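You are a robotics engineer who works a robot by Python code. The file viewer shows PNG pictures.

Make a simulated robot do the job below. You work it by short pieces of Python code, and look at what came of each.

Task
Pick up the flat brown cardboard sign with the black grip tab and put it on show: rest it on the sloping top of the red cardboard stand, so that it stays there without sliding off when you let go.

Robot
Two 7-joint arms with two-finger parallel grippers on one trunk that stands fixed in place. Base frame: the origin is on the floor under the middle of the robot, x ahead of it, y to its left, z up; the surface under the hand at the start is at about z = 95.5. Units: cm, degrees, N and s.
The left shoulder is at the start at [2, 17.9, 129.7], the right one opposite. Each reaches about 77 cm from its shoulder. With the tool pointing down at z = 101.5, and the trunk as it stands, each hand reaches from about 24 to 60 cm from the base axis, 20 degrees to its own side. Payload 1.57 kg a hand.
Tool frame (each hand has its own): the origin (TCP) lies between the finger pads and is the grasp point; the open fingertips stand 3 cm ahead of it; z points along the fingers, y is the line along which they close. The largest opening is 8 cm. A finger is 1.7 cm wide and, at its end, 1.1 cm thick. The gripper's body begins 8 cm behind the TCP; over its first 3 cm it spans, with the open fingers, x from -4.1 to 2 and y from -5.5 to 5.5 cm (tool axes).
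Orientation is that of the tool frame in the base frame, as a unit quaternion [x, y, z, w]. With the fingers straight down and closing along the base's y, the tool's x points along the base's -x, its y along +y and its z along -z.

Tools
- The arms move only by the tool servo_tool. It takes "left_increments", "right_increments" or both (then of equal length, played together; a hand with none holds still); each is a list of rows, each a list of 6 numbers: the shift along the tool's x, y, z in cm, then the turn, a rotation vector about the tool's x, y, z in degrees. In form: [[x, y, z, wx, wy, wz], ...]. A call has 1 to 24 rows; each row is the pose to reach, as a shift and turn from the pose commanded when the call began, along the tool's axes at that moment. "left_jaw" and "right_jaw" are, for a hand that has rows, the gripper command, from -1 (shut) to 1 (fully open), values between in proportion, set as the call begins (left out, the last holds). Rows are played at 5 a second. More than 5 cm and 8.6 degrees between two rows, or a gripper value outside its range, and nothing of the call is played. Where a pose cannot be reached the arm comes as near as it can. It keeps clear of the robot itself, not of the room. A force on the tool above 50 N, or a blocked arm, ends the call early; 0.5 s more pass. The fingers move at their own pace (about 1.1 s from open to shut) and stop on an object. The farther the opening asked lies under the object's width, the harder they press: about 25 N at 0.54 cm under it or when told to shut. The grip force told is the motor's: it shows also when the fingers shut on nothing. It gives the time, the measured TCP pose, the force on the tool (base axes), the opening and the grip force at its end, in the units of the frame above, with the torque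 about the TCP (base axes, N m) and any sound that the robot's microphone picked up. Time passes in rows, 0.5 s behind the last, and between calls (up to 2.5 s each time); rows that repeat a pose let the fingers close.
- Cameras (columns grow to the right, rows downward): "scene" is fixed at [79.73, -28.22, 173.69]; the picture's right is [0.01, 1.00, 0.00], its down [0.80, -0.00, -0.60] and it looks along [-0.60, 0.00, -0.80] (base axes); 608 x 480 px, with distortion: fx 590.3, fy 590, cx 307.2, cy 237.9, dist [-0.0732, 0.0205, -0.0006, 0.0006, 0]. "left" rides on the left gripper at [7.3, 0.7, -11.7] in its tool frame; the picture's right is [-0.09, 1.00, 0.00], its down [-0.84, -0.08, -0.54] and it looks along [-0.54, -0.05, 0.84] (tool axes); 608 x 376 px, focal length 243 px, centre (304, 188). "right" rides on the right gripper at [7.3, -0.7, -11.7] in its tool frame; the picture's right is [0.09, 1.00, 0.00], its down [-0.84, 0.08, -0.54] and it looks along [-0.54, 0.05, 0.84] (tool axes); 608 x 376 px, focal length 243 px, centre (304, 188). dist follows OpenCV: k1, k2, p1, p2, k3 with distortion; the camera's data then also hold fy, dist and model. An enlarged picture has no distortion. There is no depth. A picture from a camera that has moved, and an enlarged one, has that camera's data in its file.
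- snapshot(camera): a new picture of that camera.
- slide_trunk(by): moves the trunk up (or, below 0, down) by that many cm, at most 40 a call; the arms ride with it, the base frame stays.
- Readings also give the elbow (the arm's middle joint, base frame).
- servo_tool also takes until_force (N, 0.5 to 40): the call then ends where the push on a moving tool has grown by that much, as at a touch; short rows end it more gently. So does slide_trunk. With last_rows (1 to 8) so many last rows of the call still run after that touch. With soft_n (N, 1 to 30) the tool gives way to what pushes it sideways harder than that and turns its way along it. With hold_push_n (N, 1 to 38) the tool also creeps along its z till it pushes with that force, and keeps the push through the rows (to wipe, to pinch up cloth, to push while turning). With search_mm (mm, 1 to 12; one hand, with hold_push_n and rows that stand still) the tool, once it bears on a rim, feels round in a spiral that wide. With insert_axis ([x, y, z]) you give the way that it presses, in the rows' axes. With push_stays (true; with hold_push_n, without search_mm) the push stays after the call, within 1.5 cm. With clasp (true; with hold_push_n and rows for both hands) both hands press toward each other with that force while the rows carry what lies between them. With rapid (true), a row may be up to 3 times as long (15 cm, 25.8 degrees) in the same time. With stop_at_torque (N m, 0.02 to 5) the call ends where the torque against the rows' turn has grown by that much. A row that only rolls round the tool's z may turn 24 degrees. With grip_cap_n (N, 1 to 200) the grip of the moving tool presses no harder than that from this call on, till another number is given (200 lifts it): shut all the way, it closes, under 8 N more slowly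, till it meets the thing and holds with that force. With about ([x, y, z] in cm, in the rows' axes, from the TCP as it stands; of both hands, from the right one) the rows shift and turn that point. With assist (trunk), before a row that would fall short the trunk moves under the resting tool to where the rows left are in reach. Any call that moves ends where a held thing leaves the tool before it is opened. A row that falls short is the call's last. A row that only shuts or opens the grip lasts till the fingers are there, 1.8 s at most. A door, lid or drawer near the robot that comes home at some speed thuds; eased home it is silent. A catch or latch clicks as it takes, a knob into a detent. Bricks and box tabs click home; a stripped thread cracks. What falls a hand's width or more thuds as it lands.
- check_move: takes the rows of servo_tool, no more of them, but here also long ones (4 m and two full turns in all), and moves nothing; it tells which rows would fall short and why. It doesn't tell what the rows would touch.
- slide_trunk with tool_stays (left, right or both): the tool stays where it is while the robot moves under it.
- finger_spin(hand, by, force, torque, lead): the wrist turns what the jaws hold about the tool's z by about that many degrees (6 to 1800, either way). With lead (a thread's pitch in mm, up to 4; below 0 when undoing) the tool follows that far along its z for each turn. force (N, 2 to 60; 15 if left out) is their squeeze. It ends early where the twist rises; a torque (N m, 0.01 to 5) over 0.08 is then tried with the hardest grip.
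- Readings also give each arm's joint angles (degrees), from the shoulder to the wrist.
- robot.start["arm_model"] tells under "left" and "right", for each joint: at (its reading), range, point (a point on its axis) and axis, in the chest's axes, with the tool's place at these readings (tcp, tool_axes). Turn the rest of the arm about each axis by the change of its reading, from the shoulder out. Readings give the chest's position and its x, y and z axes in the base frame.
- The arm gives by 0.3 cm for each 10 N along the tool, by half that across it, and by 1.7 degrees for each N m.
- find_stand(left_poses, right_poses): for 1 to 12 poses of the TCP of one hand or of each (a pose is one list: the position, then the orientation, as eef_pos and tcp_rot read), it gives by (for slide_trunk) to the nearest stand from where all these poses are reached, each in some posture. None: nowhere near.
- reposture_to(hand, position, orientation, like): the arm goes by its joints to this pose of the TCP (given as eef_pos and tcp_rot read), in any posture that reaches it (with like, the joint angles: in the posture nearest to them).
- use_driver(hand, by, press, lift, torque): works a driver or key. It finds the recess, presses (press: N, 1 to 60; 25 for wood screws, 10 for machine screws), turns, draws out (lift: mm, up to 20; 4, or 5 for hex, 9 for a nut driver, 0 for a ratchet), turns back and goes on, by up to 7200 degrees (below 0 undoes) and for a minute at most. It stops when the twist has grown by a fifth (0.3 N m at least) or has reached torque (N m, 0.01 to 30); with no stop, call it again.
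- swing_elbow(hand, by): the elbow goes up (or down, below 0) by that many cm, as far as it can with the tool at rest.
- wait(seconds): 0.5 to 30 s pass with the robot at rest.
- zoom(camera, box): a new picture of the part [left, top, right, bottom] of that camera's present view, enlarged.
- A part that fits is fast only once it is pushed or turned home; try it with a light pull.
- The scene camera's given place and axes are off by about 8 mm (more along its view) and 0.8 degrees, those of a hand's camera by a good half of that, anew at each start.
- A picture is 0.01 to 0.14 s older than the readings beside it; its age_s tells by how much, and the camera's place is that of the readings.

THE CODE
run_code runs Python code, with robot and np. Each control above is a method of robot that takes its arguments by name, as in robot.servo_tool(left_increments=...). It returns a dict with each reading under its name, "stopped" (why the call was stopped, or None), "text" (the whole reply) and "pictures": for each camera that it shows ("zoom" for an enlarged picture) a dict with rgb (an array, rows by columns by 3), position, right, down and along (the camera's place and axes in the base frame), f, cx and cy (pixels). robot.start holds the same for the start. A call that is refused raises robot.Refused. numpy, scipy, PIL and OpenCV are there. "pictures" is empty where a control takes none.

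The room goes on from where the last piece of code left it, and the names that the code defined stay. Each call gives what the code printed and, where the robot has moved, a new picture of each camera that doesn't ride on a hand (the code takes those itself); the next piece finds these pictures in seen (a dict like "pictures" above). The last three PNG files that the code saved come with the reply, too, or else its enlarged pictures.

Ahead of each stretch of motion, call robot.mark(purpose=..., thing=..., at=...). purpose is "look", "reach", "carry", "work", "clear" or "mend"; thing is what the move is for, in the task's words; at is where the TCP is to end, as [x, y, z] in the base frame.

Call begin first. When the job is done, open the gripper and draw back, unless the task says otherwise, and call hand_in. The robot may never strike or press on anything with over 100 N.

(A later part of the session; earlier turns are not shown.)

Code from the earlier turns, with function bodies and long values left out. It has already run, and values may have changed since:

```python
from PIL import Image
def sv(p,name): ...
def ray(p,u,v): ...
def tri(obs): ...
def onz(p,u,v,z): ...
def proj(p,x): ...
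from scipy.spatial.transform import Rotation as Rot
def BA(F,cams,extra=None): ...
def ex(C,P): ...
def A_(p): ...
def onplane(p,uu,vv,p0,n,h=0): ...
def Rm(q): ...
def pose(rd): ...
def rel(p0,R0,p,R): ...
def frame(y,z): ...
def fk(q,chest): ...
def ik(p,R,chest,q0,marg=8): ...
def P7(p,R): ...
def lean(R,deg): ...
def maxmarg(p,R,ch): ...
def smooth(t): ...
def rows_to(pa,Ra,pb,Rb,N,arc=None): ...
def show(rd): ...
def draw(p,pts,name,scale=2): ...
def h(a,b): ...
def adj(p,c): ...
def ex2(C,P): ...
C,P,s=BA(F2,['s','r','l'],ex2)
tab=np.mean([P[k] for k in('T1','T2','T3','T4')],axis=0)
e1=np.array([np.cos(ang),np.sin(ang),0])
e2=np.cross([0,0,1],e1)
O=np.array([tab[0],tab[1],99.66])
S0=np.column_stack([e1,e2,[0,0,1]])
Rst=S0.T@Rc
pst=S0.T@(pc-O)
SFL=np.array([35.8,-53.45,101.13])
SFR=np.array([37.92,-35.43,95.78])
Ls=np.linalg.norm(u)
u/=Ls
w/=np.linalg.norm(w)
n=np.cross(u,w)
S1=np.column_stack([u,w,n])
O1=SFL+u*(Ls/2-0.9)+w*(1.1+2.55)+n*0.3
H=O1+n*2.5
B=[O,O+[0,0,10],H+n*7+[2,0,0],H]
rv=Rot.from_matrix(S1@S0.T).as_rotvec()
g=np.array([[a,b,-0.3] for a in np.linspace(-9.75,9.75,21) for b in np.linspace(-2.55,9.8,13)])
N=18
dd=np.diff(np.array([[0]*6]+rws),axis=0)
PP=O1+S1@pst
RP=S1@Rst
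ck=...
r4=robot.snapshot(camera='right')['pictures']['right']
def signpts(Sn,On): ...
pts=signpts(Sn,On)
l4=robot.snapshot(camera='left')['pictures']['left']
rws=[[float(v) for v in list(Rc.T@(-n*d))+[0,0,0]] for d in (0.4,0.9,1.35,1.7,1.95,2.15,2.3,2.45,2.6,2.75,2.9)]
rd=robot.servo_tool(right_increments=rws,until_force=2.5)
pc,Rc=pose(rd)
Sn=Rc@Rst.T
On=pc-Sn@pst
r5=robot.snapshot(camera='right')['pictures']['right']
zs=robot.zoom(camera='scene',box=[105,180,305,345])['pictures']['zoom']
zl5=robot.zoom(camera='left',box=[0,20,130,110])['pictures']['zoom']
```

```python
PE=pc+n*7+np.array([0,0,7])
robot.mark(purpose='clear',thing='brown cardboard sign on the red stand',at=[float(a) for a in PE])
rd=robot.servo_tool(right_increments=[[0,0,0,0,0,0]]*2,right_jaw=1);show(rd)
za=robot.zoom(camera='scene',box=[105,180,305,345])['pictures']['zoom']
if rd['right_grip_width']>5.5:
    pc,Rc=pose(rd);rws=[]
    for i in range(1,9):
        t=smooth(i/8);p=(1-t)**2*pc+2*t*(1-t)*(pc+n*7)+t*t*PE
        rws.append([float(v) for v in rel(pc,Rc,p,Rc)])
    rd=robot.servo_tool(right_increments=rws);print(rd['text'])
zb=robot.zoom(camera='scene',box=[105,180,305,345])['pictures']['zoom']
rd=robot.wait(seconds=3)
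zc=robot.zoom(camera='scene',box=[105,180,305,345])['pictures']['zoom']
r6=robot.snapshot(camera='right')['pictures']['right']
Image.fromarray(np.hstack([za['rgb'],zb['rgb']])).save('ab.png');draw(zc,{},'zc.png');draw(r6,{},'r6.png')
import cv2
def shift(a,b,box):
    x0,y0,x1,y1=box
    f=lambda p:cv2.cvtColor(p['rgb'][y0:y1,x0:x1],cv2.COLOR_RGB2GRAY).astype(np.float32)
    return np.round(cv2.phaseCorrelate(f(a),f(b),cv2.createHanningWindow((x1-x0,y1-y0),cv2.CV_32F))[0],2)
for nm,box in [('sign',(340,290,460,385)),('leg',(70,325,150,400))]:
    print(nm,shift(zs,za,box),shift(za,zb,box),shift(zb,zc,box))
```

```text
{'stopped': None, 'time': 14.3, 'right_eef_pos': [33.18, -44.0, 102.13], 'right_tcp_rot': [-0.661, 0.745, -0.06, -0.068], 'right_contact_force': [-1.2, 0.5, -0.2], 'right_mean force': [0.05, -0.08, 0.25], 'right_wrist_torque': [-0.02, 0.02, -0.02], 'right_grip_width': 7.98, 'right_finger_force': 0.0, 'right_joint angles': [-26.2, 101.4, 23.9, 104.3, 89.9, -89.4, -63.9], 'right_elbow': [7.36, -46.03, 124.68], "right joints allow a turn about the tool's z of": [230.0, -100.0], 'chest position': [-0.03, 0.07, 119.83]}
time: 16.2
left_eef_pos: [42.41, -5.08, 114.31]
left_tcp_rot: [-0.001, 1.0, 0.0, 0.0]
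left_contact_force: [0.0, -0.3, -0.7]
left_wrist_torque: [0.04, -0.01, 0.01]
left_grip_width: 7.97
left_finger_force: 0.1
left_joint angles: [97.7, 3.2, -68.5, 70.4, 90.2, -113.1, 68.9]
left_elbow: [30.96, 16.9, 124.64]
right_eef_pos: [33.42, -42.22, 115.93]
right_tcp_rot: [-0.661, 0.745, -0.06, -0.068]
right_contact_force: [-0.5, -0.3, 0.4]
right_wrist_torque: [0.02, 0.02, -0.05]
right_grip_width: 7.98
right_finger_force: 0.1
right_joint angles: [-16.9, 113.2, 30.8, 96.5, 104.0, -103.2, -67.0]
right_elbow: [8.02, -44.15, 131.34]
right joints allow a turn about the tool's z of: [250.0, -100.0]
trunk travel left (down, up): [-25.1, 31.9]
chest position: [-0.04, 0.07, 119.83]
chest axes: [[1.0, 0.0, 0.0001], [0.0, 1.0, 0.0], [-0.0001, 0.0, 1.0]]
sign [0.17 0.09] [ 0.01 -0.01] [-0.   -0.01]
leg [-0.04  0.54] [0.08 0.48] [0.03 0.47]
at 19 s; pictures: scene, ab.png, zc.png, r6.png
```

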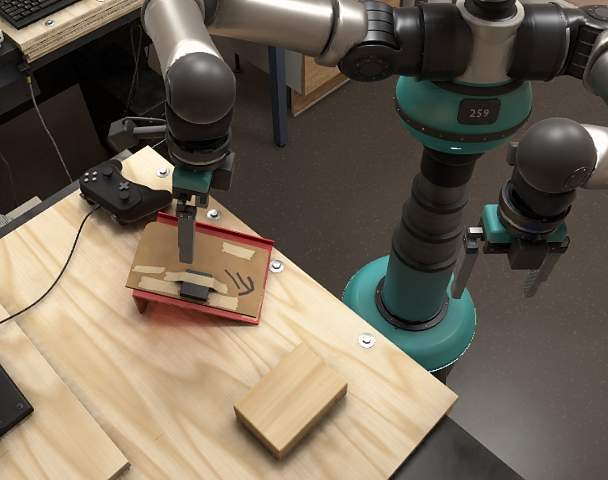

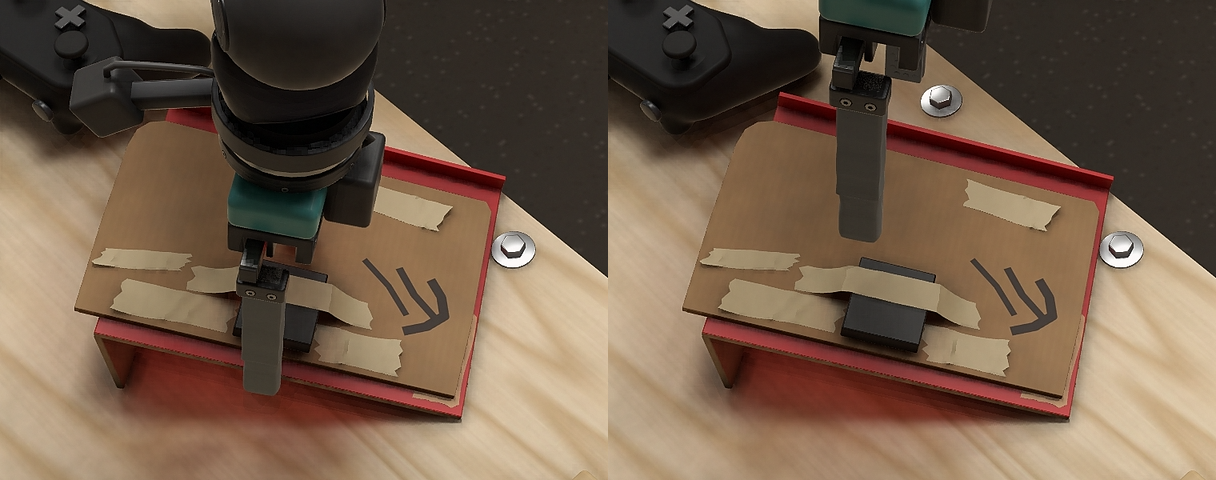

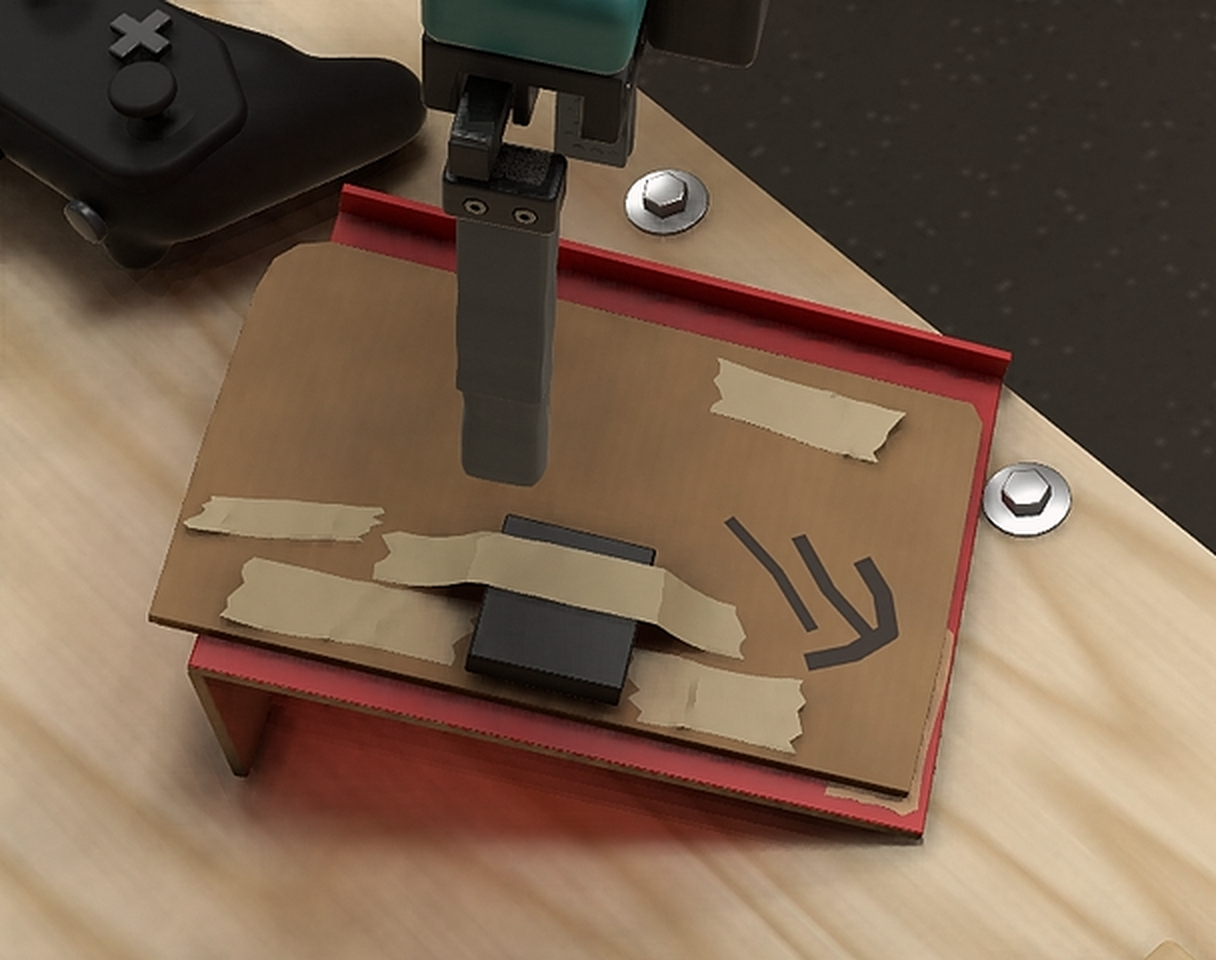

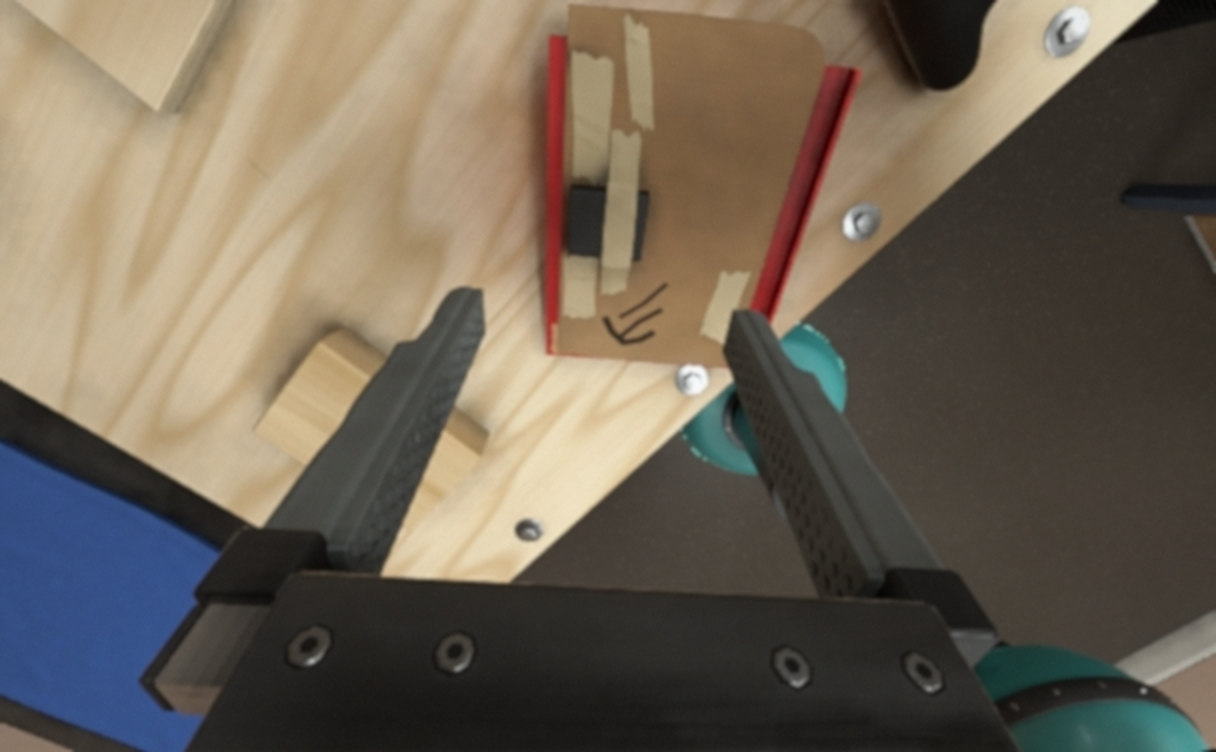

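Request:
hand_in()

```text
Handed in.
```

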